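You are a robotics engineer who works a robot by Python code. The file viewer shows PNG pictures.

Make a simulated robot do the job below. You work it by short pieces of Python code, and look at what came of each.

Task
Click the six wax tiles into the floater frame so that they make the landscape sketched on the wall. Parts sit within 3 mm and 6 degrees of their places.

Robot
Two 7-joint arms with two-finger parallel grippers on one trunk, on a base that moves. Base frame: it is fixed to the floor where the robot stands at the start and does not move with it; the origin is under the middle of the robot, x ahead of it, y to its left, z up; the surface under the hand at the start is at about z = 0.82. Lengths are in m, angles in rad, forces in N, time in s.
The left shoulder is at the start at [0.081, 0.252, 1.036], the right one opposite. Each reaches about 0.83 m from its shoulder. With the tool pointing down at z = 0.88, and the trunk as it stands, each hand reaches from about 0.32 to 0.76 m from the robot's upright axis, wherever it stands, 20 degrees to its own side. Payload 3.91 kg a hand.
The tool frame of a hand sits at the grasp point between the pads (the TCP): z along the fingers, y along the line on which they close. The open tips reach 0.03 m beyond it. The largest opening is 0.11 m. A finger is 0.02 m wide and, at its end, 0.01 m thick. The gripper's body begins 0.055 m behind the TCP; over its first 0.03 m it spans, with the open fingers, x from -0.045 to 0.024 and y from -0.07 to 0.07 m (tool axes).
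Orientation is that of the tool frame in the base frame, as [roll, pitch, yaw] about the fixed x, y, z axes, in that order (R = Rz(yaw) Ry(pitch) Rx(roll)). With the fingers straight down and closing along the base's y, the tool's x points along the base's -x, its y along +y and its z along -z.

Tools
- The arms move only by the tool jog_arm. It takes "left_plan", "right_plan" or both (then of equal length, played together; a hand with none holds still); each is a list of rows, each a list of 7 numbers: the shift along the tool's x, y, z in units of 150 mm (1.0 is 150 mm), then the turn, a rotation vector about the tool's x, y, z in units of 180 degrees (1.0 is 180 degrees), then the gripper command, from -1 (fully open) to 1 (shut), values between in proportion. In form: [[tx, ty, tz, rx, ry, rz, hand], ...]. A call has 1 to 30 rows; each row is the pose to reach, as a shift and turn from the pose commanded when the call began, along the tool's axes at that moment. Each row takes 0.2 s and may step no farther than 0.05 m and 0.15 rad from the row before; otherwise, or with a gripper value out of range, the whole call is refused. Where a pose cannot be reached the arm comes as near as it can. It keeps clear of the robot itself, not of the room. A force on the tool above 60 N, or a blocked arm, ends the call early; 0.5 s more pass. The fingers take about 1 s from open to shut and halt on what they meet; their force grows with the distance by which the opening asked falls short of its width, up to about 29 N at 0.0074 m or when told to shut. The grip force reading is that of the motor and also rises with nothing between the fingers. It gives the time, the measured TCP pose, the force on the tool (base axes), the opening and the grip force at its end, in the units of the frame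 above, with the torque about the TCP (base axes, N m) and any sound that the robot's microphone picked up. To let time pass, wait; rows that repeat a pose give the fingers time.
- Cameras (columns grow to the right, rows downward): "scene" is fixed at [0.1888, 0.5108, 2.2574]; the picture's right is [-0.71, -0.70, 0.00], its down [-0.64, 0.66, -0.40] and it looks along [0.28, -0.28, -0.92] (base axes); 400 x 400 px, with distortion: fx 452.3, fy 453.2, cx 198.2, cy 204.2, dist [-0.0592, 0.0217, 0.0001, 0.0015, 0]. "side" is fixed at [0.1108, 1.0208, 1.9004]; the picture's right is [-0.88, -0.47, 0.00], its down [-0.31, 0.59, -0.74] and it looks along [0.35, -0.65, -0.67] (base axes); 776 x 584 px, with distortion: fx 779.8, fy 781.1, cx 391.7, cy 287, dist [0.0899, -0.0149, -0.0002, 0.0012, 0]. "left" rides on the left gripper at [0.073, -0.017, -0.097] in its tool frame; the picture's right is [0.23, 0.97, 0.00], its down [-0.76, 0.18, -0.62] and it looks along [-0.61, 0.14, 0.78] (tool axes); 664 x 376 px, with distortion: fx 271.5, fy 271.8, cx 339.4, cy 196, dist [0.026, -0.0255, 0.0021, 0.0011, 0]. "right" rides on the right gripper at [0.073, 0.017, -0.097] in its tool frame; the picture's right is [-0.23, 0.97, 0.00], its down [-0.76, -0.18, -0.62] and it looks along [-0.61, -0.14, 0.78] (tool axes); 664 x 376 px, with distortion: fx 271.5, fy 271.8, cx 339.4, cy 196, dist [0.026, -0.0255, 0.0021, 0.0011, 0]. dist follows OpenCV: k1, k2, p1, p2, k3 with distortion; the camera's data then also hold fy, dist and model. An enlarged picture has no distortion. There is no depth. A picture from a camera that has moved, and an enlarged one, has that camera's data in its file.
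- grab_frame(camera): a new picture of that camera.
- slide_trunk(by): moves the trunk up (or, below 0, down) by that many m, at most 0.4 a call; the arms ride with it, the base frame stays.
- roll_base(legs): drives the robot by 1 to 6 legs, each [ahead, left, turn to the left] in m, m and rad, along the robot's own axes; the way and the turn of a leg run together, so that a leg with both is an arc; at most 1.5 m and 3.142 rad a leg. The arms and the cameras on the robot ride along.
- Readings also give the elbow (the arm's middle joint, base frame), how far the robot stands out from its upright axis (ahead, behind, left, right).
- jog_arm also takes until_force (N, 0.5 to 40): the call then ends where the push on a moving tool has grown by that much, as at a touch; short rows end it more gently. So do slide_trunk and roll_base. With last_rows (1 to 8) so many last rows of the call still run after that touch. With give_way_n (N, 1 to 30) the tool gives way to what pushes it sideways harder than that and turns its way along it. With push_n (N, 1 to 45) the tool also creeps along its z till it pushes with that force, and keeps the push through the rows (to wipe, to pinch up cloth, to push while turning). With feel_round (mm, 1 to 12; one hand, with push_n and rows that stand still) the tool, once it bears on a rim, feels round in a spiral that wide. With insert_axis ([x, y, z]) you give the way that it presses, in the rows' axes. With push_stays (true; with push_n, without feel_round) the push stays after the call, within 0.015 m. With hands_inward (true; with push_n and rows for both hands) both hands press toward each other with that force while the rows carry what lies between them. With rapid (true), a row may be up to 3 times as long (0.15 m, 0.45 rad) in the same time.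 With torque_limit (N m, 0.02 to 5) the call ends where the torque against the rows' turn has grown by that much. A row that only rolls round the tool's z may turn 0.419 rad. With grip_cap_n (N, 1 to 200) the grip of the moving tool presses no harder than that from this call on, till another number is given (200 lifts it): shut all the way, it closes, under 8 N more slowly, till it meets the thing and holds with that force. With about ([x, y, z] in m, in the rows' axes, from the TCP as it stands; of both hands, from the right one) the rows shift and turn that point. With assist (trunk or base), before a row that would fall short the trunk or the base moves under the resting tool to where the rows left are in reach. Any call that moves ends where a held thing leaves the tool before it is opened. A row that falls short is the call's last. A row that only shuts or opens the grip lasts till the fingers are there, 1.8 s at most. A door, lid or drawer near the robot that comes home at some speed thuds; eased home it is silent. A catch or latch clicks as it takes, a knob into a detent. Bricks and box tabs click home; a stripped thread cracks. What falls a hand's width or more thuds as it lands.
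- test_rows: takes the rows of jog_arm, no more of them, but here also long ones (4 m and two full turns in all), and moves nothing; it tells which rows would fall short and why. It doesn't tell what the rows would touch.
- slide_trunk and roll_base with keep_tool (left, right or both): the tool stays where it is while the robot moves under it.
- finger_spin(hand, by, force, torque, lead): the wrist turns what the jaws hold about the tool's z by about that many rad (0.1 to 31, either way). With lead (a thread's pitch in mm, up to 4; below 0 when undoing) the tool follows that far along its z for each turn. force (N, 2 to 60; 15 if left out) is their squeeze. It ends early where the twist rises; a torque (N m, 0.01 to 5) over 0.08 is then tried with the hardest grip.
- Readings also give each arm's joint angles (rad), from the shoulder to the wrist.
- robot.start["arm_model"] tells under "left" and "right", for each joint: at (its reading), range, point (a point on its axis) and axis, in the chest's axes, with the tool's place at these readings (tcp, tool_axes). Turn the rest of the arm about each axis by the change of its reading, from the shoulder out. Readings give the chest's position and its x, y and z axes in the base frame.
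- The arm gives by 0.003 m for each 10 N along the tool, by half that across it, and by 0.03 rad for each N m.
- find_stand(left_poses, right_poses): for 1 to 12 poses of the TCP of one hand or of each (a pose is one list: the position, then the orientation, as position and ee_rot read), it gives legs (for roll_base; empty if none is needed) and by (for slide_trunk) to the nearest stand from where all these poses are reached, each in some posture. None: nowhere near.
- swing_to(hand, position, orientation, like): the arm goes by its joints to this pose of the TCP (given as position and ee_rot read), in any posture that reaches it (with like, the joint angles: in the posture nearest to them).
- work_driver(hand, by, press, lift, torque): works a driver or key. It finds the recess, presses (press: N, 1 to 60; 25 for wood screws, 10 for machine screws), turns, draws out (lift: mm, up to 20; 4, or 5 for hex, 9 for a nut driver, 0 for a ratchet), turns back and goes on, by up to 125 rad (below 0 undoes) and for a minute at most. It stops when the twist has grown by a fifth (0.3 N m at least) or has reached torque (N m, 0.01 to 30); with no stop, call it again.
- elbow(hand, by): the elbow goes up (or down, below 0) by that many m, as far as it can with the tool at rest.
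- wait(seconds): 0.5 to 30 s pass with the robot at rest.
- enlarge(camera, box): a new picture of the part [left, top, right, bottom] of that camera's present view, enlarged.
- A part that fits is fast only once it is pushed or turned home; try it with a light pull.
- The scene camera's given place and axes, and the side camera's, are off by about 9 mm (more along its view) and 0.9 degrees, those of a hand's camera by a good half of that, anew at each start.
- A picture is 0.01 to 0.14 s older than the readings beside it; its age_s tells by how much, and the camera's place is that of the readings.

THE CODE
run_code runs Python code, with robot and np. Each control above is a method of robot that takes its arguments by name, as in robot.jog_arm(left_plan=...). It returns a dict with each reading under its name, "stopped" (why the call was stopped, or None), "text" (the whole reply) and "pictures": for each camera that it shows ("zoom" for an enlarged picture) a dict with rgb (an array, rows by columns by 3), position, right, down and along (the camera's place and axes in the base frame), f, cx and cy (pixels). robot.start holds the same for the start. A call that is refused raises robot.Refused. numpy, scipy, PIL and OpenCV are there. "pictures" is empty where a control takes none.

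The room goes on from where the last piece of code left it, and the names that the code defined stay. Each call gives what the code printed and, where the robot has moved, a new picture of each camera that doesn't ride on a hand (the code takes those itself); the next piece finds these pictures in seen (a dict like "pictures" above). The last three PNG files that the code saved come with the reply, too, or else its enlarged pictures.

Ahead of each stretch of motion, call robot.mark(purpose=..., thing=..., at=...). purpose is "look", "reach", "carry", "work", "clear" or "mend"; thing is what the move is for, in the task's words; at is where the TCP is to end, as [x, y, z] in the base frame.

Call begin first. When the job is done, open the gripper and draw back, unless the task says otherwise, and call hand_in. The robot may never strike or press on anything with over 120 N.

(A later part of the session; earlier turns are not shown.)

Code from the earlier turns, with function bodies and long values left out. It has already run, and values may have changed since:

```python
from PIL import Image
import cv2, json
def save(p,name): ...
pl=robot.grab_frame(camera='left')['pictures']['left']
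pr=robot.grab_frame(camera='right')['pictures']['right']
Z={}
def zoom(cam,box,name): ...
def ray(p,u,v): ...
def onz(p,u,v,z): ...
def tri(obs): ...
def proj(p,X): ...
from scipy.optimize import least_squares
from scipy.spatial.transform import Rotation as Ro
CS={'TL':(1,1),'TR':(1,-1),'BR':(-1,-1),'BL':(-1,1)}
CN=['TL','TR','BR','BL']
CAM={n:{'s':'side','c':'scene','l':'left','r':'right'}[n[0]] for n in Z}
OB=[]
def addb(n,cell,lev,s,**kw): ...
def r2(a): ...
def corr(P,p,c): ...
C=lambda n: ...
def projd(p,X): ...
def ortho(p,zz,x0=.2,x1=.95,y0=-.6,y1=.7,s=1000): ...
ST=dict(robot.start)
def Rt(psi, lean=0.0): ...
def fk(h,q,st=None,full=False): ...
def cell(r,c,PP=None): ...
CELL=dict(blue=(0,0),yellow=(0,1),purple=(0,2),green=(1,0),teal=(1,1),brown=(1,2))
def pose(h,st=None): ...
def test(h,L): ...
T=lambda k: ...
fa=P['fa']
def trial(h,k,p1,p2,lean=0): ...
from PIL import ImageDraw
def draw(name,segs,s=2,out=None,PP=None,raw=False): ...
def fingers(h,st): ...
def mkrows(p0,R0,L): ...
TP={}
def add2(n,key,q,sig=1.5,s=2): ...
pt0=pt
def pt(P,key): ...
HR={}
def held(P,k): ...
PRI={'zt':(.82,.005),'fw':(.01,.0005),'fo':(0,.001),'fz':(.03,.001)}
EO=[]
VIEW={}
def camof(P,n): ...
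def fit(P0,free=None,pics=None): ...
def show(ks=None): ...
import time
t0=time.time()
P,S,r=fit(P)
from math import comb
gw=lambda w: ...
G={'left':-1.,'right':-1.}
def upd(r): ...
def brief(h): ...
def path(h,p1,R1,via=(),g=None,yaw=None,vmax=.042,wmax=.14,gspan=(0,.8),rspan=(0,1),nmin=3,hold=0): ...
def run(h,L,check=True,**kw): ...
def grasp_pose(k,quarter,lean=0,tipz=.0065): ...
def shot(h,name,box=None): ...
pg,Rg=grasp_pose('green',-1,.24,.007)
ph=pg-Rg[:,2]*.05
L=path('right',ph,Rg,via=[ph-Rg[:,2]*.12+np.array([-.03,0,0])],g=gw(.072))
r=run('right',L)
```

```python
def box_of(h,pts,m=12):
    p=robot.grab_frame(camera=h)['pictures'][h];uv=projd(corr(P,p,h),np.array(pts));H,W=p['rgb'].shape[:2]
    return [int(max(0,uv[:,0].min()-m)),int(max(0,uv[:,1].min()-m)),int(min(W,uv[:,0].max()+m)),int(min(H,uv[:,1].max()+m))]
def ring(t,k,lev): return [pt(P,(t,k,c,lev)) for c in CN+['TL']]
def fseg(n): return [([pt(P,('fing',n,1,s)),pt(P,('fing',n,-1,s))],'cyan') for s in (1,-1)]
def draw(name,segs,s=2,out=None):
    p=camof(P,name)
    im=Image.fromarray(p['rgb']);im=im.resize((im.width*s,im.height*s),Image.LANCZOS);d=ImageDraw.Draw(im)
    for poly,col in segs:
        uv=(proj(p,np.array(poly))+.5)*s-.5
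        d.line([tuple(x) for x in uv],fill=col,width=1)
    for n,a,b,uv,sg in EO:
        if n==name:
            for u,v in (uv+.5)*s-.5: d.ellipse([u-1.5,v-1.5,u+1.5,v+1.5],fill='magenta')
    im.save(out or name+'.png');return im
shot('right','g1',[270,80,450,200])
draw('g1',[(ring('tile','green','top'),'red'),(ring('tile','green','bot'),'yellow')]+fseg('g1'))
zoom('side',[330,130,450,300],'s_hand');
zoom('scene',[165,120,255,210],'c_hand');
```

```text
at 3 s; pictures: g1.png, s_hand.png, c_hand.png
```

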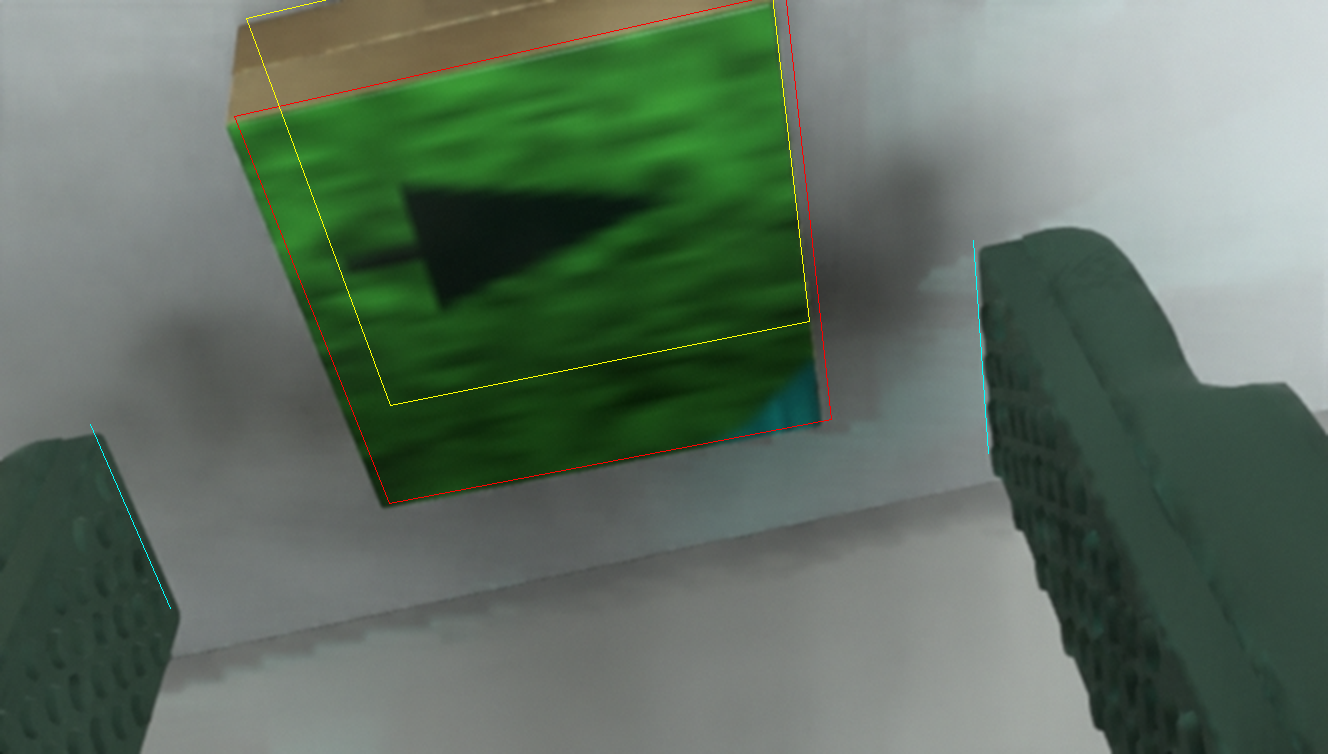

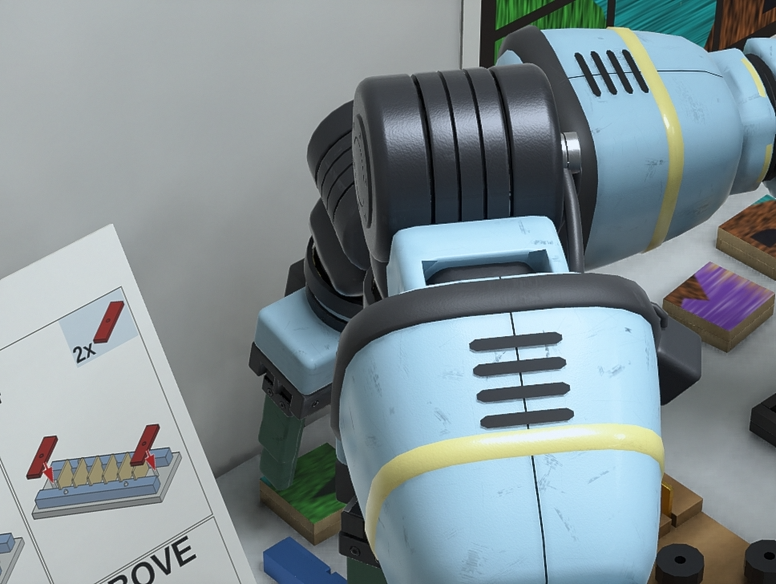

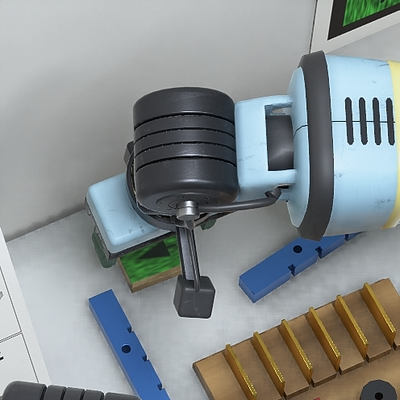

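```python
from scipy.ndimage import map_coordinates,gaussian_filter
def mask_of(n,extra=()):
    p=camof(P,n);m=np.zeros(p['rgb'].shape[:2],np.uint8);hulls=list(extra)
    if n in TP:
        t,R,w=TP[n]
        for s in(1,-1):
            hulls.append([t+R@np.array([x,s*(w/2+y),z]) for x in(-.0115,.0115) for y in(-.001,.012) for z in(.0315,0)])
            hulls.append([t+R@np.array([x,s*(w/2+y),z]) for x in(-.013,.013) for y in(-.001,.02) for z in(.012,-.055)])
        hulls.append([t+R@np.array([x,y,z]) for x in(-.045,.025) for y in(-.07,.07) for z in(-.052,-.085)])
    for H in hulls: cv2.fillConvexPoly(m,cv2.convexHull(proj(p,np.array(H)).clip(-9000,9000).astype(np.int32)),1)
    return m
def edge(n,a,b,sr=8,mask=None,sig=.7,feat=None,lo=.08,hi=.92):
    p=camof(P,n);A,B=proj(p,np.array([pt(P,a),pt(P,b)]));Ln=np.linalg.norm(B-A);d=(B-A)/Ln;nn=np.array([-d[1],d[0]])
    im=p['rgb'].astype(float);H,W=im.shape[:2]
    if feat: im=feat(im)[...,None]
    ts=np.linspace(lo,hi,60);c=A+ts[:,None]*(B-A);ok=(c[:,0]>sr+2)&(c[:,0]<W-sr-3)&(c[:,1]>sr+2)&(c[:,1]<H-sr-3)
    if mask is not None:
        for o in(-sr,0,sr):
            cc=c+o*nn;ok&=mask[cc[:,1].clip(0,H-1).astype(int),cc[:,0].clip(0,W-1).astype(int)]==0
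    if ok.sum()<14: return None
    ts=ts[ok];c=c[ok];os_=np.arange(-sr-2,sr+2.01,.25);g=c[:,None,:]+os_[None,:,None]*nn
    pr=np.stack([map_coordinates(im[...,k],[g[...,1],g[...,0]],order=1) for k in range(im.shape[2])],-1)
    gr=np.linalg.norm(gaussian_filter(pr,(.7,4,0),order=(0,1,0)),axis=2)*4
    u=(ts-ts[0])/(ts[-1]-ts[0]);cand=np.arange(-sr,sr+.01,.25);D0,D1=np.meshgrid(cand,cand,indexing='ij')
    idx=np.round((D0[...,None]*(1-u)+D1[...,None]*u-os_[0])/.25).astype(int)
    sc=np.sqrt(gr[np.arange(len(u)),idx]).mean(-1);i,j=np.unravel_index(sc.argmax(),sc.shape)
    if sc.max()**2<2 or max(abs(cand[i]),abs(cand[j]))>=sr: return None
    uv=np.array([c[0]+cand[i]*nn,c[-1]+cand[j]*nn]);EO.append((n,a,b,uv,sig*np.sqrt(60/len(u))));return cand[i],cand[j],round(sc.max()**2,1)
def edges(n,t,k,lev,which=range(4),**kw):
    return [edge(n,(t,k,CN[i],lev),(t,k,CN[(i+1)%4],lev),**kw) for i in which]   # 0 top,1 right,2 bottom,3 left
def newview(names,v,st=.0004,sr=.0012):
    for n in names: VIEW[n]=v
    for i in range(6): P[v+str(i)]=0.;PRI[v+str(i)]=(0,st if i<3 else sr)
def clear(n): EO[:]=[e for e in EO if e[0]!=n]
shot('right','g2',[270,75,450,185])
newview(['g1','g2'],'vg')
add2('g1',('fing','g1',1,-1),(101,431),2);add2('g1',('fing','g1',-1,-1),(181,614),2);add2('g1',('fing','g1',1,1),(978,248),2);add2('g1',('fing','g1',-1,1),(991,462),3)
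m=mask_of('g2')
print(edges('g2','tile','green','top',sr=10,mask=m),edges('g2','tile','green','bot',[3],sr=10,mask=m))
P,S,r=fit(P);show();print(np.sqrt(np.mean(r**2)))
draw('g2',[(ring('tile','green','top'),'red'),(ring('tile','green','bot'),'yellow')]+fseg('g2'));
print(grasp_pose('green',-1,.24,.007)[0],pg)
```

```text
[(np.float64(6.75), np.float64(6.0), np.float64(21.3)), (np.float64(-1.75), np.float64(-1.75), np.float64(24.6)), (np.float64(-5.0), np.float64(-6.75), np.float64(32.1)), (np.float64(3.25), np.float64(2.75), np.float64(19.1))] [None]
zt 0.8202(0.0013) | th 0.0173(0.0002) | ts 0.0258(0.0001) | fx 0.3819(0.0006) | fy -0.2800(0.0006) | fa -0.3422(0.0013) | p 0.0661(0.0001) | b 0.0216(0.0001) | bt 0.0195(0.0001) | zs 0.8347(0.0013) | zbt 0.8369(0.0013) | zf 0.8290(0.0013) | zr 0.8385(0.0014) | rox 0.0809(0.0003) | roy 0.1131(0.0004) | rw 0.0076(0.0004) | tealx 0.5017(0.0008) | tealy 0.1817(0.0003) | teala -0.4856(0.0035) | bluex 0.6534(0.0012) | bluey 0.5087(0.0007) | bluea 0.1065(0.0037) | purplex 0.5572(0.0008) | purpley -0.2958(0.0007) | purplea 2.9218(0.0053) | brownx 0.5545(0.0008) | browny -0.3822(0.0009) | browna -1.8627(0.0058) | greenx 0.6971(0.0008) | greeny -0.0184(0.0005) | greena 1.1823(0.0025) | yellowx 0.5075(0.0008) | yellowy -0.4444(0.0010) | yellowa -1.9772(0.0057) | side0 0.0049(0.0026) | side1 -0.0002(0.0022) | side2 -0.0005(0.0020) | side3 -0.0119(0.0013) | side4 0.0030(0.0016) | side5 -0.0002(0.0011) | scene0 0.0030(0.0049) | scene1 -0.0015(0.0053) | scene2 0.0025(0.0023) | scene3 0.0058(0.0034) | scene4 0.0016(0.0031) | scene5 -0.0002(0.0017) | left0 0.0022(0.0003) | left1 -0.0012(0.0007) | left2 0.0041(0.0012) | left3 -0.0099(0.0016) | left4 -0.0043(0.0014) | left5 0.0002(0.0013) | right0 -0.0003(0.0003) | right1 0.0043(0.0006) | right2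 -0.0001(0.0012) | right3 0.0037(0.0013) | right4 -0.0035(0.0011) | right5 -0.0072(0.0011) | fw 0.0097(0.0001) | fo 0.0010(0.0004) | fz 0.0300(0.0009) | vg0 -0.0003(0.0003) | vg1 -0.0003(0.0002) | vg2 -0.0004(0.0004) | vg3 0.0001(0.0011) | vg4 -0.0003(0.0011) | vg5 0.0001(0.0011)
0.6095979939820249
[ 0.6916 -0.0162  0.8563] [ 0.6927 -0.0151  0.8558]
at 3 s; pictures: g2.png
```

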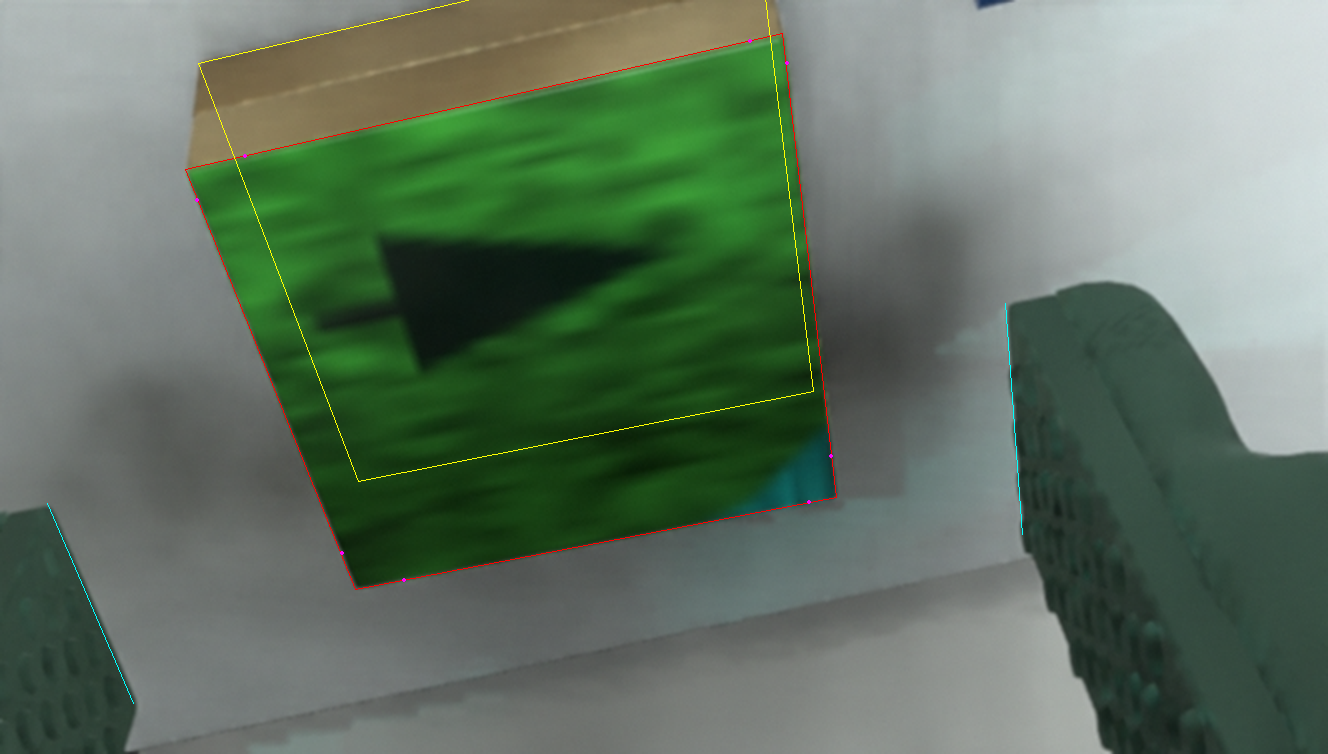

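```python
pg,Rg=grasp_pose('green',-1,.24,.0065)
L=path('right',pg,Rg,vmax=.018,hold=1)+[(pg,Rg,1.)]*2
r=run('right',L);print(r['text'][-300:])
def set_held(h,k):
    p,R=pose(h);HR[k]=R.T@Ro.from_euler('z',P[k+'a']).as_matrix();t=R.T@(np.r_[T(k),P['zt']+P['th']]-p);print('held nominal',t);t[1]=0
    for i in range(6): P[k+'h%d'%i]=t[i] if i<3 else 0.;PRI[k+'h%d'%i]=(P[k+'h%d'%i],[.002,.0005,.002,.01,.03,.01][i])
def hring(n,k,lev): return ring('held',(n,k),lev)
set_held('right','green')
shot('right','g3',[250,95,470,255])
draw('g3',[(hring('g3','green','top'),'red'),(hring('g3','green','bot'),'yellow')]+fseg('g3'));
```

```text
7 rows; err [-0.0001  0.0023  0.0014] [-0.002  -0.0089 -0.0047]
t 4.9 stop None right [0.6916, -0.0139, 0.8572] [3.14, 0.249, 2.748] F [0.1, 0.2, -0.4] M [0.02, -0.01, -0.01] w 0.0514 gf 28.9 q [2.213, -0.089, -1.686, 0.698, -1.674, 1.44, -1.946] elb [0.4092, -0.1923, 1.05] base [-0.0031, 0.0064, 0.003] chest [0.0647, -0.0005, 1.0468]
ow a turn about the tool's z of: [4.887, -1.047]
trunk travel left (down, up): [-0.297, 0.218]
robot x, y, heading: [-0.0031, 0.0064, 0.003]
stands out: [0.725, 0.316, 0.543, 0.312]
chest position: [0.0647, -0.0005, 1.0468]
chest axes: [[0.8311, 0.0, -0.5561], [0.0, 1.0, 0.0], [0.5561, 0.0, 0.8311]]
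held nominal [-0.0017 -0.0021  0.0207]
at 5 s; pictures: scene, side, g3.png
```

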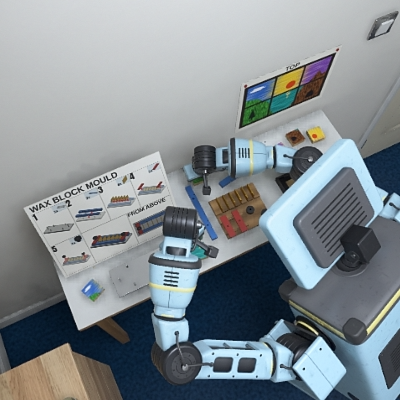

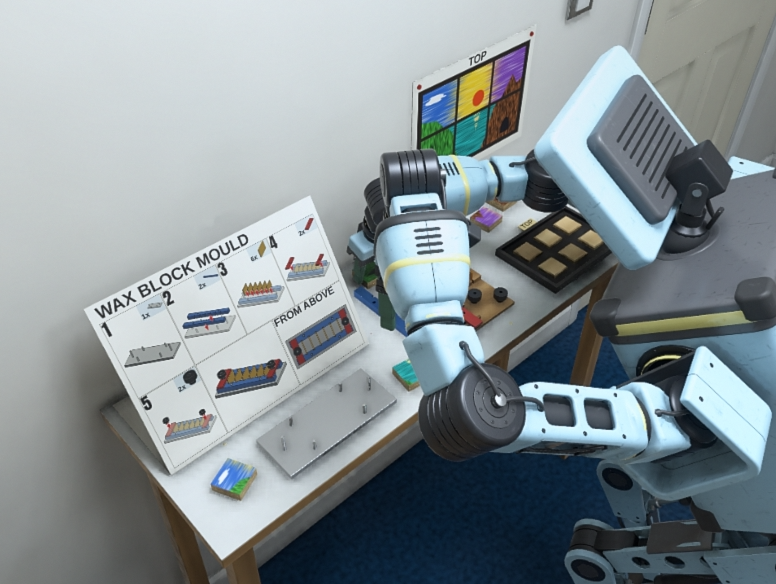

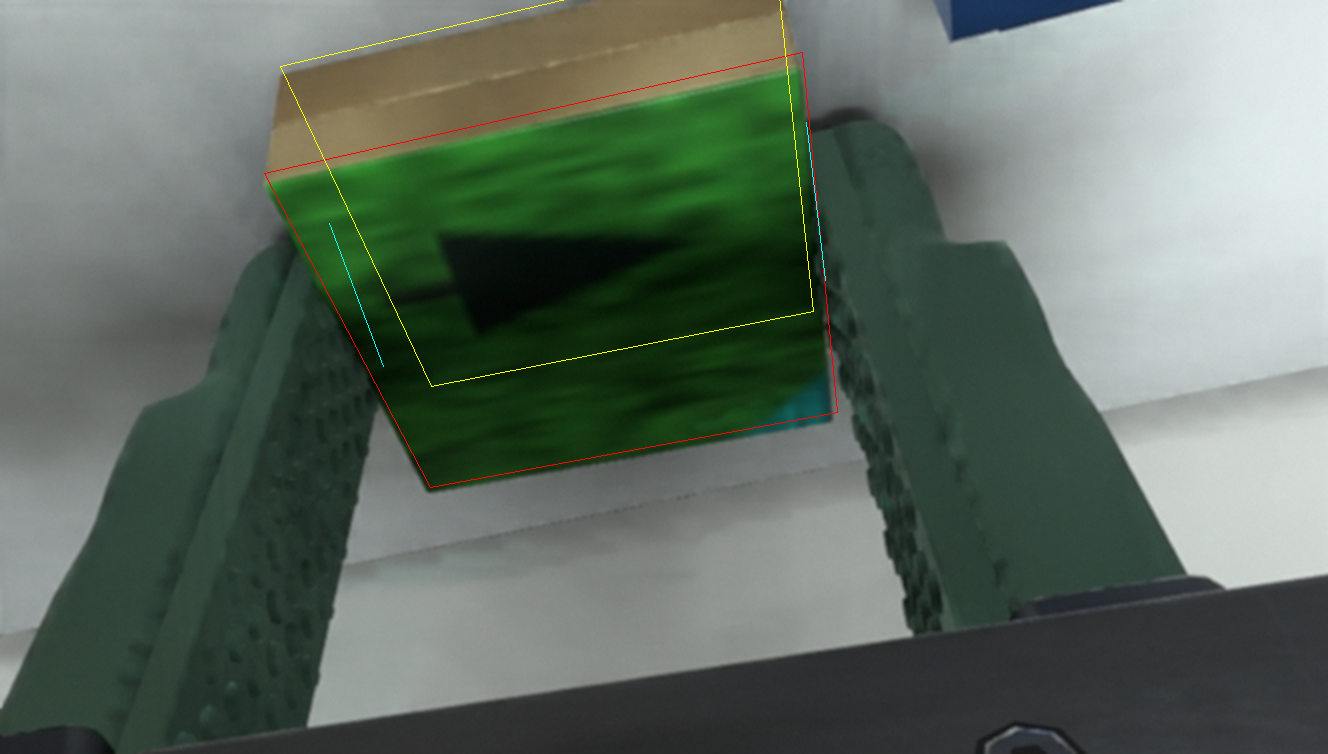

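```python
rr=robot.grab_frame(camera='right');print(rr.keys(),rr['text'])
HE={}
for h,p in(('left',pl),('right',pr)):
    t,R=pose(h,robot.start);HE[h]=(R.T@(p['position']-t),R.T@np.array([p['right'],p['down'],p['along']]).T)
print(HE)
def toolof(p,h):
    R=Ro.from_matrix(np.array([p['right'],p['down'],p['along']]).T@HE[h][1].T).as_matrix();return p['position']-R@HE[h][0],R
for n in ['g_full','g1','g2','g3']:
    t,R=toolof(Z[n],'right');print(n,t-TP[n][0],Ro.from_matrix(R@TP[n][1].T).as_rotvec())
t,R=toolof(rr['pictures']['right'],'right');print(t-pose('right')[0],Ro.from_matrix(R@pose('right')[1].T).as_rotvec())
```

```text
dict_keys(['stopped', 'text', 'taken', 'pictures']) taken
{'left': (array([ 0.0713, -0.019 , -0.0975]), array([[ 0.2277, -0.7612, -0.6073],
       [ 0.9737,  0.1779,  0.1421],
       [-0.0002, -0.6237,  0.7816]])), 'right': (array([ 0.0729,  0.017 , -0.0968]), array([[-0.2278, -0.7631, -0.6048],
       [ 0.9737, -0.1775, -0.1427],
       [ 0.0016, -0.6215,  0.7834]]))}
g_full [0.0004 0.0004 0.0009] [-0.0007 -0.0025  0.0017]
g1 [0.0004 0.0004 0.0009] [-0.0007 -0.0025  0.0017]
g2 [0.0004 0.0004 0.0009] [-0.0007 -0.0025  0.0017]
g3 [ 0.0009 -0.001   0.0009] [ 0.0023 -0.0013  0.0007]
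[ 0.0009 -0.001   0.0009] [ 0.0023 -0.0013  0.0007]
at 5 s; pictures: none, as the robot has not moved
```

```python
for h,s in(('left',-1),('right',1)):
    c_,s_=np.cos(.23),s*np.sin(.23);a,b=.6229,.7823
    HE[h]=(np.array([.075*c_,.075*s_,-.0973]),np.array([[-s_,c_,0],[-b*c_,-b*s_,-a],[-a*c_,-a*s_,b]]).T)
for n in TP: TP[n]=(*toolof(Z[n],CAM[n]),TP[n][2])
for n in ['r_f1','l_f1','g2','g3']: print(n,TP[n][0],Ro.from_matrix(TP[n][1]).as_euler('xyz'))
print('fk',fk('right',ST['right_joint angles'])[0],Ro.from_matrix(fk('right',ST['right_joint angles'])[1]).as_euler('xyz'),'targets',ph,pg)
rpose=pose
CUR={}
def sync(h): CUR[h]=toolof(robot.grab_frame(camera=h)['pictures'][h],h)
def pose(h,st=None): return CUR[h]
sync('left');sync('right')
def run(h,L,check=True,base=None,**kw):
    rows=mkrows(*(base or pose(h)),L)
    if check:
        t=robot.test_rows(**{h+'_plan':rows})['text']
        if 'every row' not in t: raise Exception(t)
    r=upd(robot.jog_arm(**{h+'_plan':rows},**kw));G[h]=L[-1][2];sync(h)
    print(len(rows),'rows; at',pose(h)[0],'err',pose(h)[0]-L[-1][0],Ro.from_matrix(pose(h)[1]@L[-1][1].T).as_rotvec());brief(h)
    extra={k:v for k,v in r.items() if k not in robot.start}
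    if extra: print(extra)
    return r
newview(['g3'],'vg3',.0002,.0005)
set_held('right','green')
def mask_of(n,extra=(),inner=-.001):
    p=camof(P,n);m=np.zeros(p['rgb'].shape[:2],np.uint8);hulls=list(extra)
    if n in TP:
        t,R,w=TP[n]
        for s in(1,-1):
            hulls.append([t+R@np.array([x,s*(w/2+y),z]) for x in(-.0115,.0115) for y in(inner,.012) for z in(.0315,0)])
            hulls.append([t+R@np.array([x,s*(w/2+y),z]) for x in(-.013,.013) for y in(inner,.02) for z in(.012,-.055)])
        hulls.append([t+R@np.array([x,y,z]) for x in(-.045,.025) for y in(-.07,.07) for z in(-.052,-.085)])
    for H in hulls: cv2.fillConvexPoly(m,cv2.convexHull(proj(p,np.array(H)).clip(-9000,9000).astype(np.int32)),1)
    return m
fl=lambda l:[None if e is None else tuple(float(x) for x in e) for e in l]
print(fl(edges('g3','held',('g3','green'),'top',sr=10)),fl(edges('g3','held',('g3','green'),'bot',[3],sr=8)))
P,S,r=fit(P);show();print(np.sqrt(np.mean(r**2)))
draw('g3',[(hring('g3','green','top'),'red'),(hring('g3','green','bot'),'yellow')]+fseg('g3'));
print(np.array(hring('g3','green','bot')))
```

```text
r_f1 [ 0.354  -0.0911  1.0699] [-3.141  -0.0002 -3.1408]
l_f1 [0.4718 0.2713 1.1304] [-3.1416 -0.     -3.1413]
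g2 [ 0.6815 -0.0114  0.902 ] [-3.1372  0.2354  2.7599]
g3 [ 0.6925 -0.0151  0.8575] [3.1385 0.2471 2.7482]
fk [ 0.6916 -0.0156  0.8577] [3.1404 0.2463 2.7468] targets [ 0.6817 -0.0106  0.9044] [ 0.6917 -0.0162  0.8558]
held nominal [-0.0005 -0.0014  0.0207]
[(-2.25, 0.5, 12.6), (-3.5, -2.5, 34.2), (0.25, 0.75, 17.3), (5.0, 5.75, 21.3)] [(3.25, 4.0, 20.4)]
zt 0.8197(0.0012) | th 0.0174(0.0002) | ts 0.0258(0.0001) | fx 0.3826(0.0006) | fy -0.2804(0.0005) | fa -0.3438(0.0013) | p 0.0661(0.0001) | b 0.0216(0.0001) | bt 0.0195(0.0001) | zs 0.8340(0.0012) | zbt 0.8363(0.0012) | zf 0.8283(0.0012) | zr 0.8378(0.0012) | rox 0.0810(0.0003) | roy 0.1132(0.0004) | rw 0.0076(0.0004) | tealx 0.5030(0.0007) | tealy 0.1808(0.0003) | teala -0.4858(0.0035) | bluex 0.6551(0.0011) | bluey 0.5085(0.0007) | bluea 0.1049(0.0037) | purplex 0.5579(0.0007) | purpley -0.2965(0.0007) | purplea 2.9203(0.0053) | brownx 0.5551(0.0007) | browny -0.3828(0.0009) | browna -1.8642(0.0058) | greenx 0.6982(0.0007) | greeny -0.0189(0.0005) | greena 1.1808(0.0025) | yellowx 0.5080(0.0008) | yellowy -0.4451(0.0010) | yellowa -1.9782(0.0057) | side0 0.0026(0.0025) | side1 0.0004(0.0021) | side2 -0.0001(0.0019) | side3 -0.0114(0.0013) | side4 0.0040(0.0016) | side5 0.0008(0.0010) | scene0 0.0020(0.0048) | scene1 -0.0016(0.0053) | scene2 0.0024(0.0023) | scene3 0.0063(0.0034) | scene4 0.0019(0.0030) | scene5 0.0009(0.0017) | left0 -0.0005(0.0003) | left1 0.0006(0.0007) | left2 0.0050(0.0010) | left3 -0.0072(0.0016) | left4 -0.0011(0.0013) | left5 0.0022(0.0013) | right0 -0.0003(0.0002) | right1 0.0038(0.0006) | right2 0.0009(0.0010) | right3 0.0013(0.0013) | right4 -0.0047(0.0011) | right5 -0.0061(0.0011) | fw 0.0097(0.0001) | fo 0.0006(0.0004) | fz 0.0294(0.0009) | vg0 0.0001(0.0002) | vg1 0.0001(0.0002) | vg2 -0.0003(0.0004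) | vg3 -0.0002(0.0011) | vg4 0.0001(0.0011) | vg5 -0.0001(0.0011) | greenh0 -0.0019(0.0006) | greenh1 -0.0001(0.0003) | greenh2 0.0215(0.0011) | greenh3 0.0026(0.0057) | greenh4 0.0020(0.0047) | greenh5 0.0074(0.0031) | vg30 0.0000(0.0002) | vg31 -0.0000(0.0002) | vg32 -0.0000(0.0002) | vg33 0.0000(0.0005) | vg34 0.0000(0.0005) | vg35 -0.0000(0.0005)
0.5818848827823805
[[ 0.6851  0.016   0.8197]
 [ 0.7328 -0.0039  0.8196]
 [ 0.7129 -0.0516  0.8196]
 [ 0.6652 -0.0317  0.8197]
 [ 0.6851  0.016   0.8197]]
at 5 s; pictures: g3.png
```

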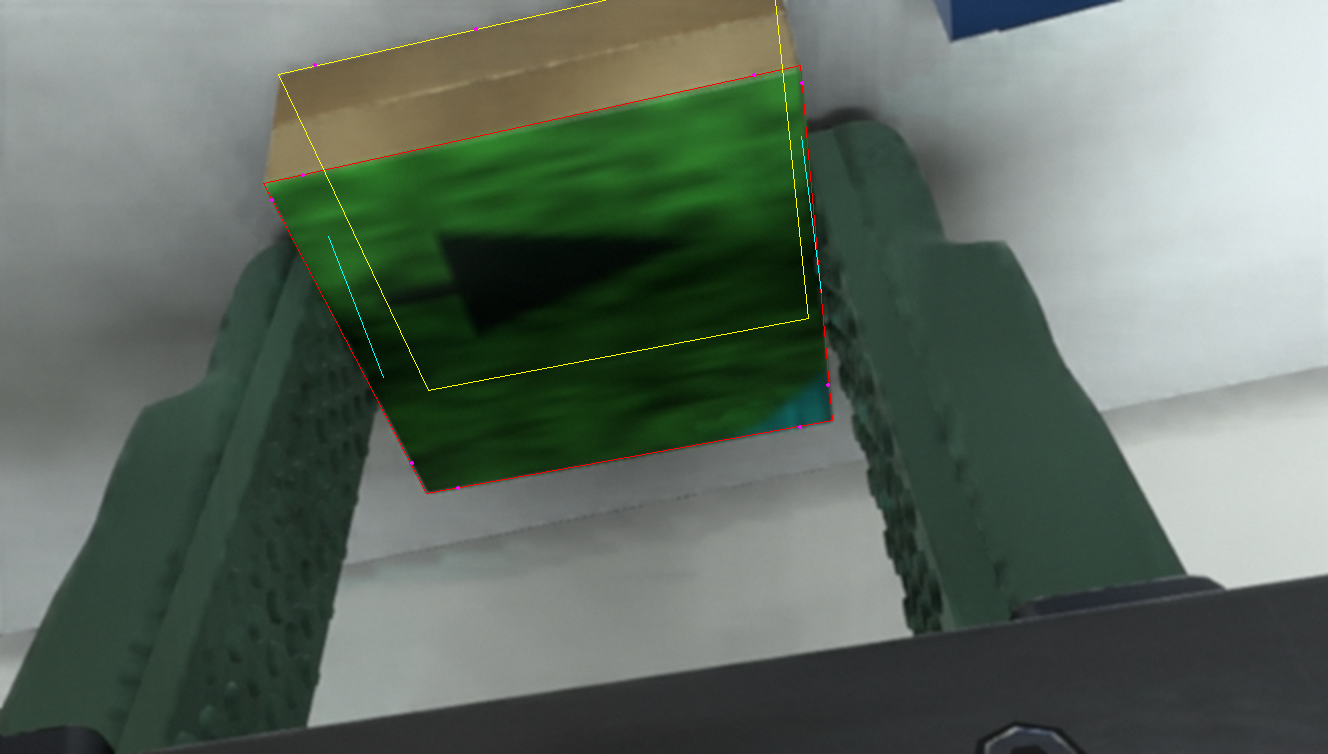

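```python
Zv=np.array([0,0,1.])
def place_pose(k,dz=0):
    t,Rh=held(P,k);R=Ro.from_euler('z',P['fa']).as_matrix()@Rh.T
    return np.r_[cell(*CELL[k]),P['zf']+P['th']+dz]-R@t,R
fx=lambda p:[float(x) for x in p]
pp,Rp=place_pose('green',.022)
p0,R0=pose('right')
L=path('right',pp,Rp,via=[p0-R0[:,2]*.13,p0-R0[:,2]*.13,pp+Zv*.09,pp+Zv*.06],rspan=(.12,.95),hold=1)
print(np.array([l[0] for l in L]))
robot.mark(purpose='carry',thing='green wax tile',at=fx(place_pose('green')[0]))
r=run('right',L)
def frame_segs(cells=None):
    return [(ring('boss',c,l),col) for c in (cells or CELL.values()) for l,col in(('sh','red'),('top','blue'))]+[(ring('rim',None,'ot'),'lime'),(ring('rim',None,'it'),'lime')]
shot('right','g4');draw('g4',frame_segs()+[(hring('g4','green','top'),'yellow')]);
```

```text
[[ 0.6888 -0.0137  0.873 ]
 [ 0.6799 -0.0119  0.9037]
 [ 0.6601 -0.0167  0.9377]
 [ 0.6299 -0.0322  0.9573]
 [ 0.6005 -0.05    0.9654]
 [ 0.5722 -0.068   0.9689]
 [ 0.5445 -0.0861  0.97  ]
 [ 0.5175 -0.1041  0.9692]
 [ 0.4911 -0.1218  0.9671]
 [ 0.4658 -0.139   0.9635]
 [ 0.4416 -0.1555  0.9584]
 [ 0.419  -0.1709  0.9513]
 [ 0.3986 -0.1849  0.941 ]
 [ 0.3822 -0.1961  0.924 ]
 [ 0.3764 -0.2001  0.9007]
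 [ 0.3761 -0.2003  0.8881]
 [ 0.3761 -0.2003  0.8881]]
17 rows; at [ 0.3761 -0.1995  0.8885] err [-0.      0.0008  0.0004] [ 0.003   0.0024 -0.0017]
t 8.6 stop None right [0.3754, -0.2006, 0.8892] [3.14, 0.248, 1.229] F [-0.9, -0.4, 0.3] M [0.03, 0.01, 0.0] w 0.0514 gf 28.9 q [2.459, 0.752, -1.763, 2.267, -1.333, 1.684, 0.253] elb [0.3322, -0.4595, 1.1045] base [-0.0031, 0.0064, 0.003] chest [0.0647, -0.0005, 1.0464]
{"right joints allow a turn about the tool's z of": [2.793, -3.316]}
at 9 s; pictures: scene, side, g4.png
```

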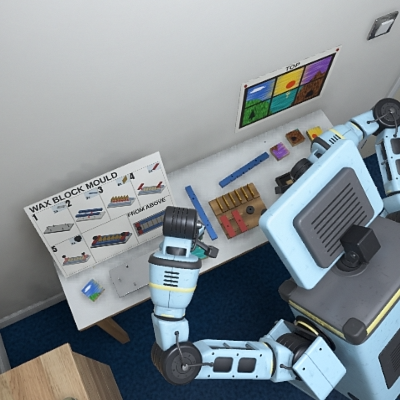

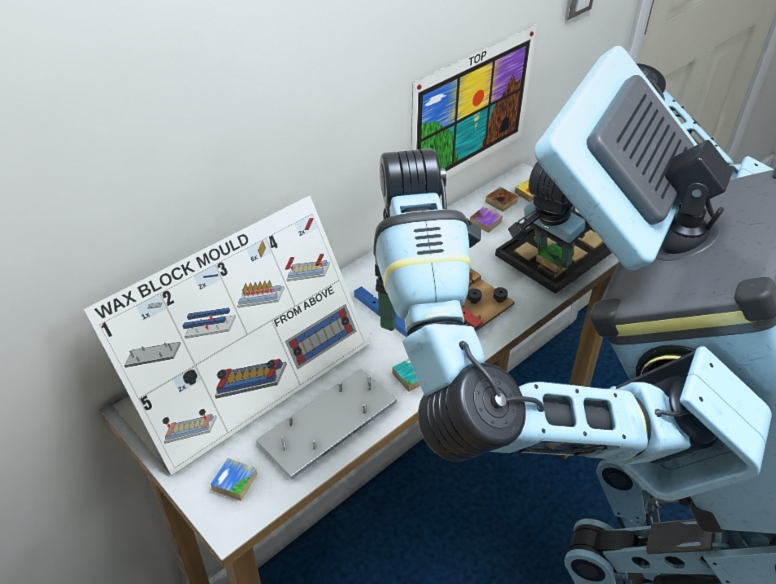

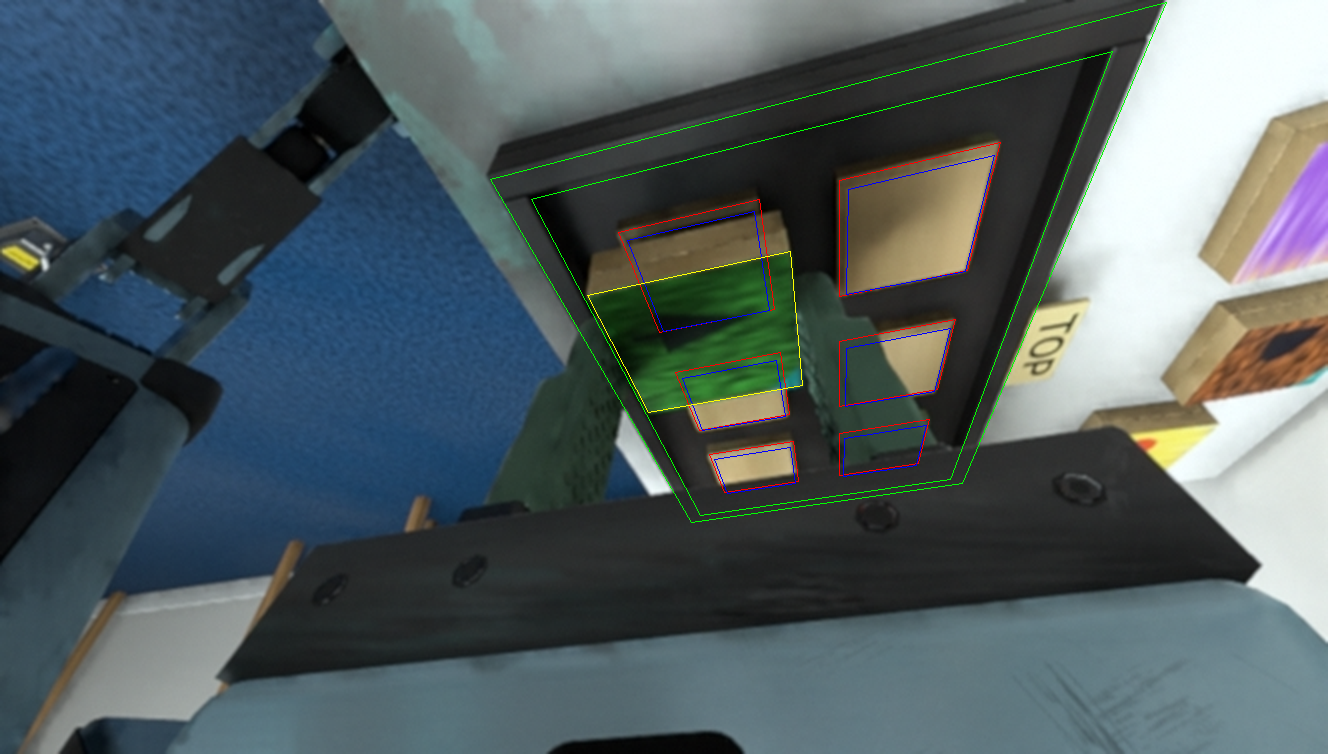

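```python
shot('right','g5',[280,60,520,215]);shot('right','g6',[395,62,525,158]);shot('right','g7',[560,40,664,215])
newview(['g4','g5','g6','g7'],'vg4')
draw('g5',frame_segs()+[(hring('g5','green','top'),'yellow')]);draw('g6',[]);draw('g7',[(ring('tile',k,l),'red') for k in('purple','brown') for l in('top','bot')]);
```

```text
at 9 s; pictures: g5.png, g6.png, g7.png
```

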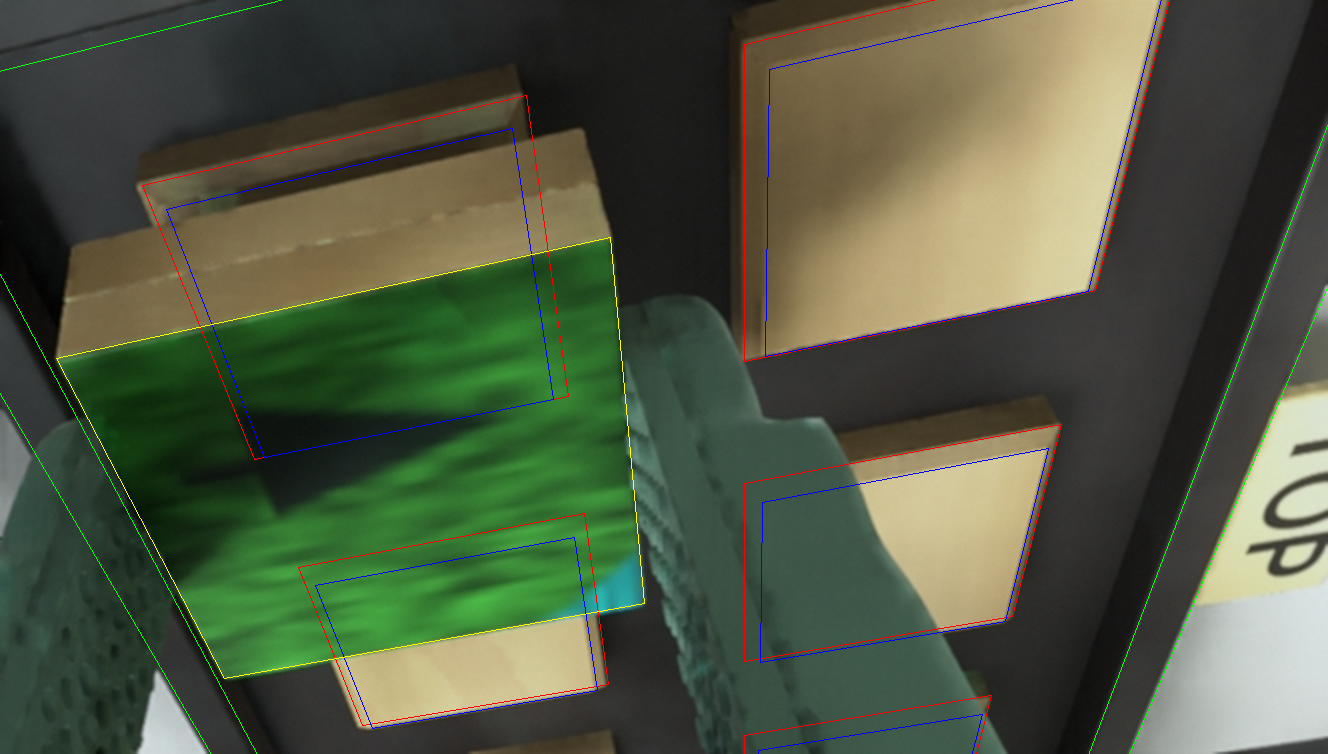

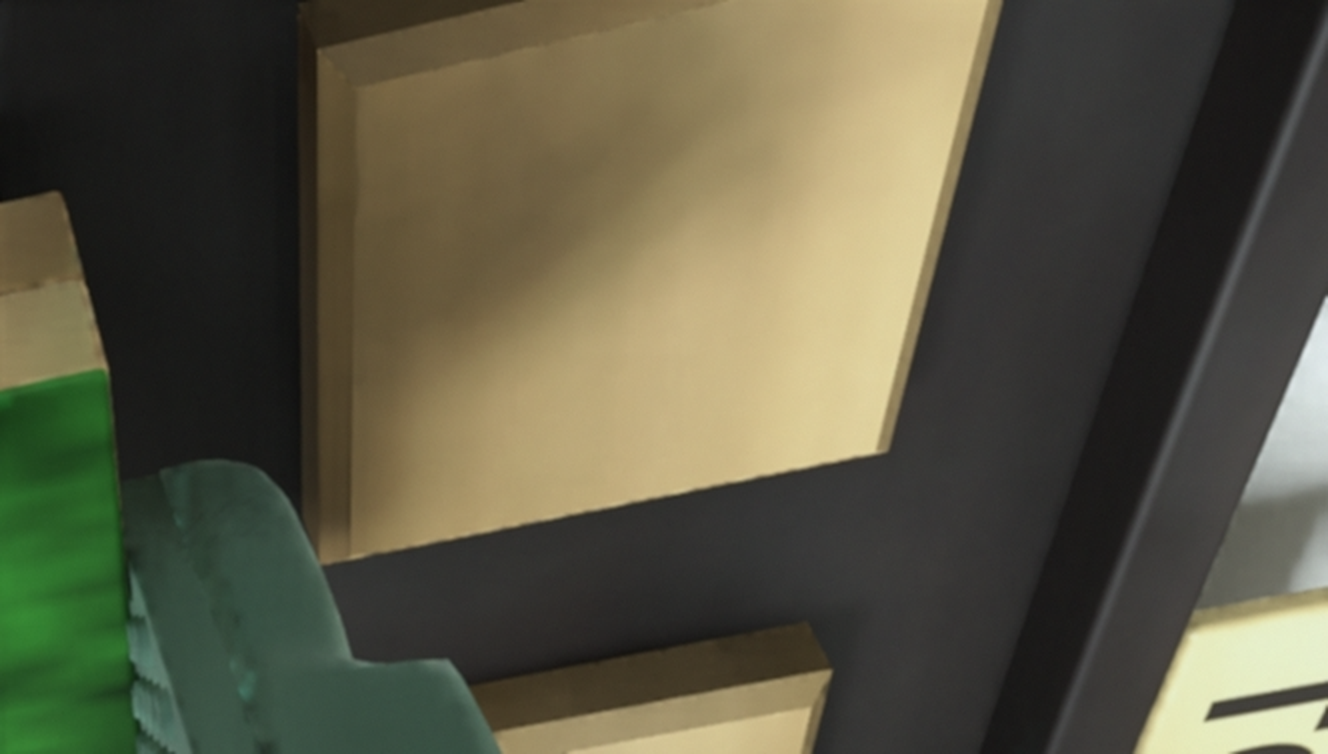

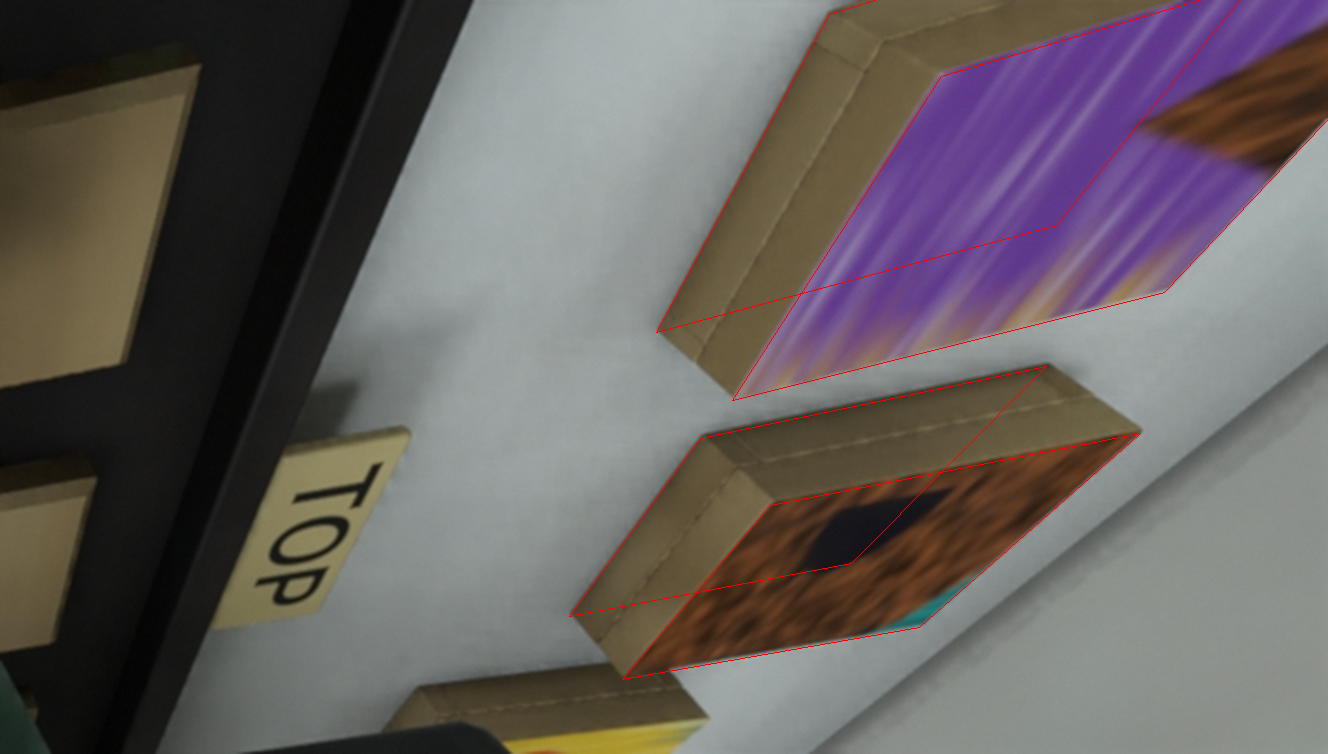

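```python
addb('g5',(1,0),'sh',2,BL=(136,184),TL=(523,92));addb('g5',(1,0),'base',2,BL=(140,157),TL=(515,65))
addb('g6',(0,0),'sh',2,BL=(318,48),TR=(889,449));addb('g6',(0,0),'top',2,BL=(357,87),BR=(350,559),TR=(878,452))
addb('g6',(0,1),'sh',2,TL=(833,669));addb('g6',(0,1),'base',2,TL=(807,623));addb('g6',(0,1),'top',2,TL=(814,705))
addb('g7',(0,0),'sh',2,TL=(201,64))
for k in('purple','brown'): print(fl(edges('g7','tile',k,'top',sr=4)))
print(fl(edges('g7','tile','purple','bot',[0],sr=4)),fl(edges('g7','tile','brown','bot',[1,2],sr=4)))
print(fl(edges('g5','held',('g5','green'),'top',sr=4)),fl(edges('g5','held',('g5','green'),'bot',[3],sr=4)))
P,S,r=fit(P);show([k for k in P if not k.startswith(('side','scene','left','teal','blue'))]);print(np.sqrt(np.mean(r**2)))
def seat_err(h,k):
    p,R=pose(h);t,Rh=held(P,k)
    c=p+R@(t+Rh@np.array([0,0,-P['th']]))-np.r_[cell(*CELL[k]),P['zf']]
    print('tile bottom vs seat mm',(c*1000).round(2),'rot deg',np.degrees(Ro.from_matrix(R@Rh@Ro.from_euler('z',-P['fa']).as_matrix()).as_rotvec()).round(2));return c
seat_err('right','green')
pp,Rp=place_pose('green')
L=[(pp+Zv*d,Rp,1.) for d in(.017,.012,.008,.005,.002,0,-.002,-.003)]
r=run('right',L,until_force=8);seat_err('right','green');print(r['text'][:200])
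```

```text
[(-1.25, -1.75, 21.1), (-2.25, -2.25, 19.5), (0.75, 0.0, 44.7), (1.25, 1.0, 19.0)]
[(1.5, 1.5, 45.6), (-0.5, -0.5, 22.5), (-1.75, -1.75, 16.5), (0.5, 0.5, 42.0)]
[(-1.0, -1.75, 28.3)] [(-1.25, -1.25, 26.7), (-2.5, -2.25, 34.2)]
[(-0.5, 0.5, 14.8), (0.0, -0.25, 43.6), (-0.5, -0.75, 13.8), (-0.25, -0.25, 28.2)] [(-1.25, -1.25, 27.3)]
zt 0.8193(0.0009) | th 0.0175(0.0001) | ts 0.0259(0.0001) | fx 0.3824(0.0002) | fy -0.2800(0.0004) | fa -0.3443(0.0011) | p 0.0661(0.0001) | b 0.0216(0.0000) | bt 0.0196(0.0001) | zs 0.8342(0.0008) | zbt 0.8364(0.0008) | zf 0.8285(0.0009) | zr 0.8379(0.0009) | rox 0.0809(0.0003) | roy 0.1130(0.0004) | rw 0.0075(0.0004) | purplex 0.5577(0.0004) | purpley -0.2963(0.0006) | purplea 2.9214(0.0036) | brownx 0.5550(0.0004) | browny -0.3824(0.0007) | browna -1.8656(0.0041) | greenx 0.6983(0.0004) | greeny -0.0189(0.0003) | greena 1.1804(0.0024) | yellowx 0.5078(0.0004) | yellowy -0.4449(0.0008) | yellowa -1.9781(0.0056) | right0 -0.0002(0.0002) | right1 0.0038(0.0006) | right2 0.0012(0.0006) | right3 0.0018(0.0009) | right4 -0.0049(0.0010) | right5 -0.0056(0.0009) | fw 0.0097(0.0001) | fo 0.0006(0.0002) | fz 0.0296(0.0009) | vg0 -0.0000(0.0002) | vg1 0.0001(0.0002) | vg2 -0.0004(0.0004) | vg3 -0.0001(0.0011) | vg4 0.0000(0.0011) | vg5 -0.0002(0.0011) | greenh0 -0.0021(0.0003) | greenh1 0.0000(0.0002) | greenh2 0.0218(0.0008) | greenh3 0.0038(0.0043) | greenh4 0.0034(0.0033) | greenh5 0.0089(0.0021) | vg30 0.0001(0.0002) | vg31 0.0000(0.0002) | vg32 -0.0000(0.0002) | vg33 -0.0000(0.0005) | vg34 0.0000(0.0005) | vg35 0.0000(0.0005) | vg40 0.0001(0.0002) | vg41 0.0000(0.0002) | vg42 0.0004(0.0003) | vg43 -0.0001(0.0010) | vg44 0.0002(0.0009) | vg45 0.0005(0.0008)
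0.5776465112268724
tile bottom vs seat mm [ 0.06  0.3  21.86] rot deg [ 0.27  0.15 -0.17]
8 rows; at [ 0.3765 -0.2014  0.8677] err [ 0.0006 -0.0018  0.0041] [-0.0011  0.0016 -0.0015]
t 10.6 stop stopped in row 8 (right hand): the force on the tool changed by as much as was asked; the commanded pose now lies on the row's line, as far along as the tool got right [0.3768, -0.1992, 0.8675] [3.138, 0.25, 1.229] F [-2.1, 2.0, -0.1] M [0.17, 0.09, -0.02] w 0.0514 gf 28.7 q [2.414, 0.747, -1.789, 2.272, -1.395, 1.662, 0.265] elb [0.3354, -0.4581, 1.0938] base [-0.0031, 0.0064, 0.003] chest [0.0646, -0.0003, 1.0464]
{"right joints allow a turn about the tool's z of": [2.793, -3.142], 'heard': 'snap', 'stopped in row 8 (right hand)': "the force on the tool changed by as much as was asked; the commanded pose now lies on the row's line, as far along as the tool got"}
tile bottom vs seat mm [ 0.49 -1.83  1.13] rot deg [-0.06  0.09 -0.09]
time: 10.6
left_position: [0.4698, 0.2735, 1.13]
left_ee_rot: [3.142, -0.001, -3.141]
left_ft_force: [0.0, -0.3, -0.2]
left_moment: [-0.01, 0.0, 0.01]
left_width: 0.1098
left_grip_force: 0.1
left_join
at 11 s; pictures: scene, side
```

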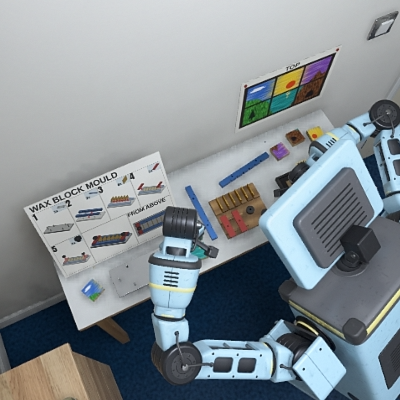

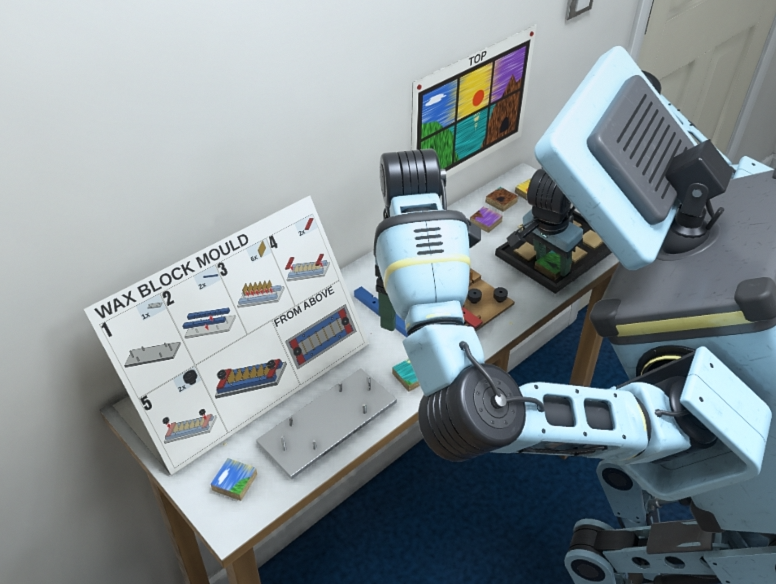

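```python
print(fk('right',ST['right_joint angles'])[0])
shot('right','g8',[250,60,540,225]);newview(['g8'],'vg8',.002,.003)
draw('g8',frame_segs()+[(hring('g8','green','top'),'yellow'),(hring('g8','green','bot'),'yellow')]);
zoom('side',[505,235,590,299],'s8');CAM['s8']='side';
```

```text
[ 0.3758 -0.2006  0.8679]
at 11 s; pictures: g8.png, s8.png
```

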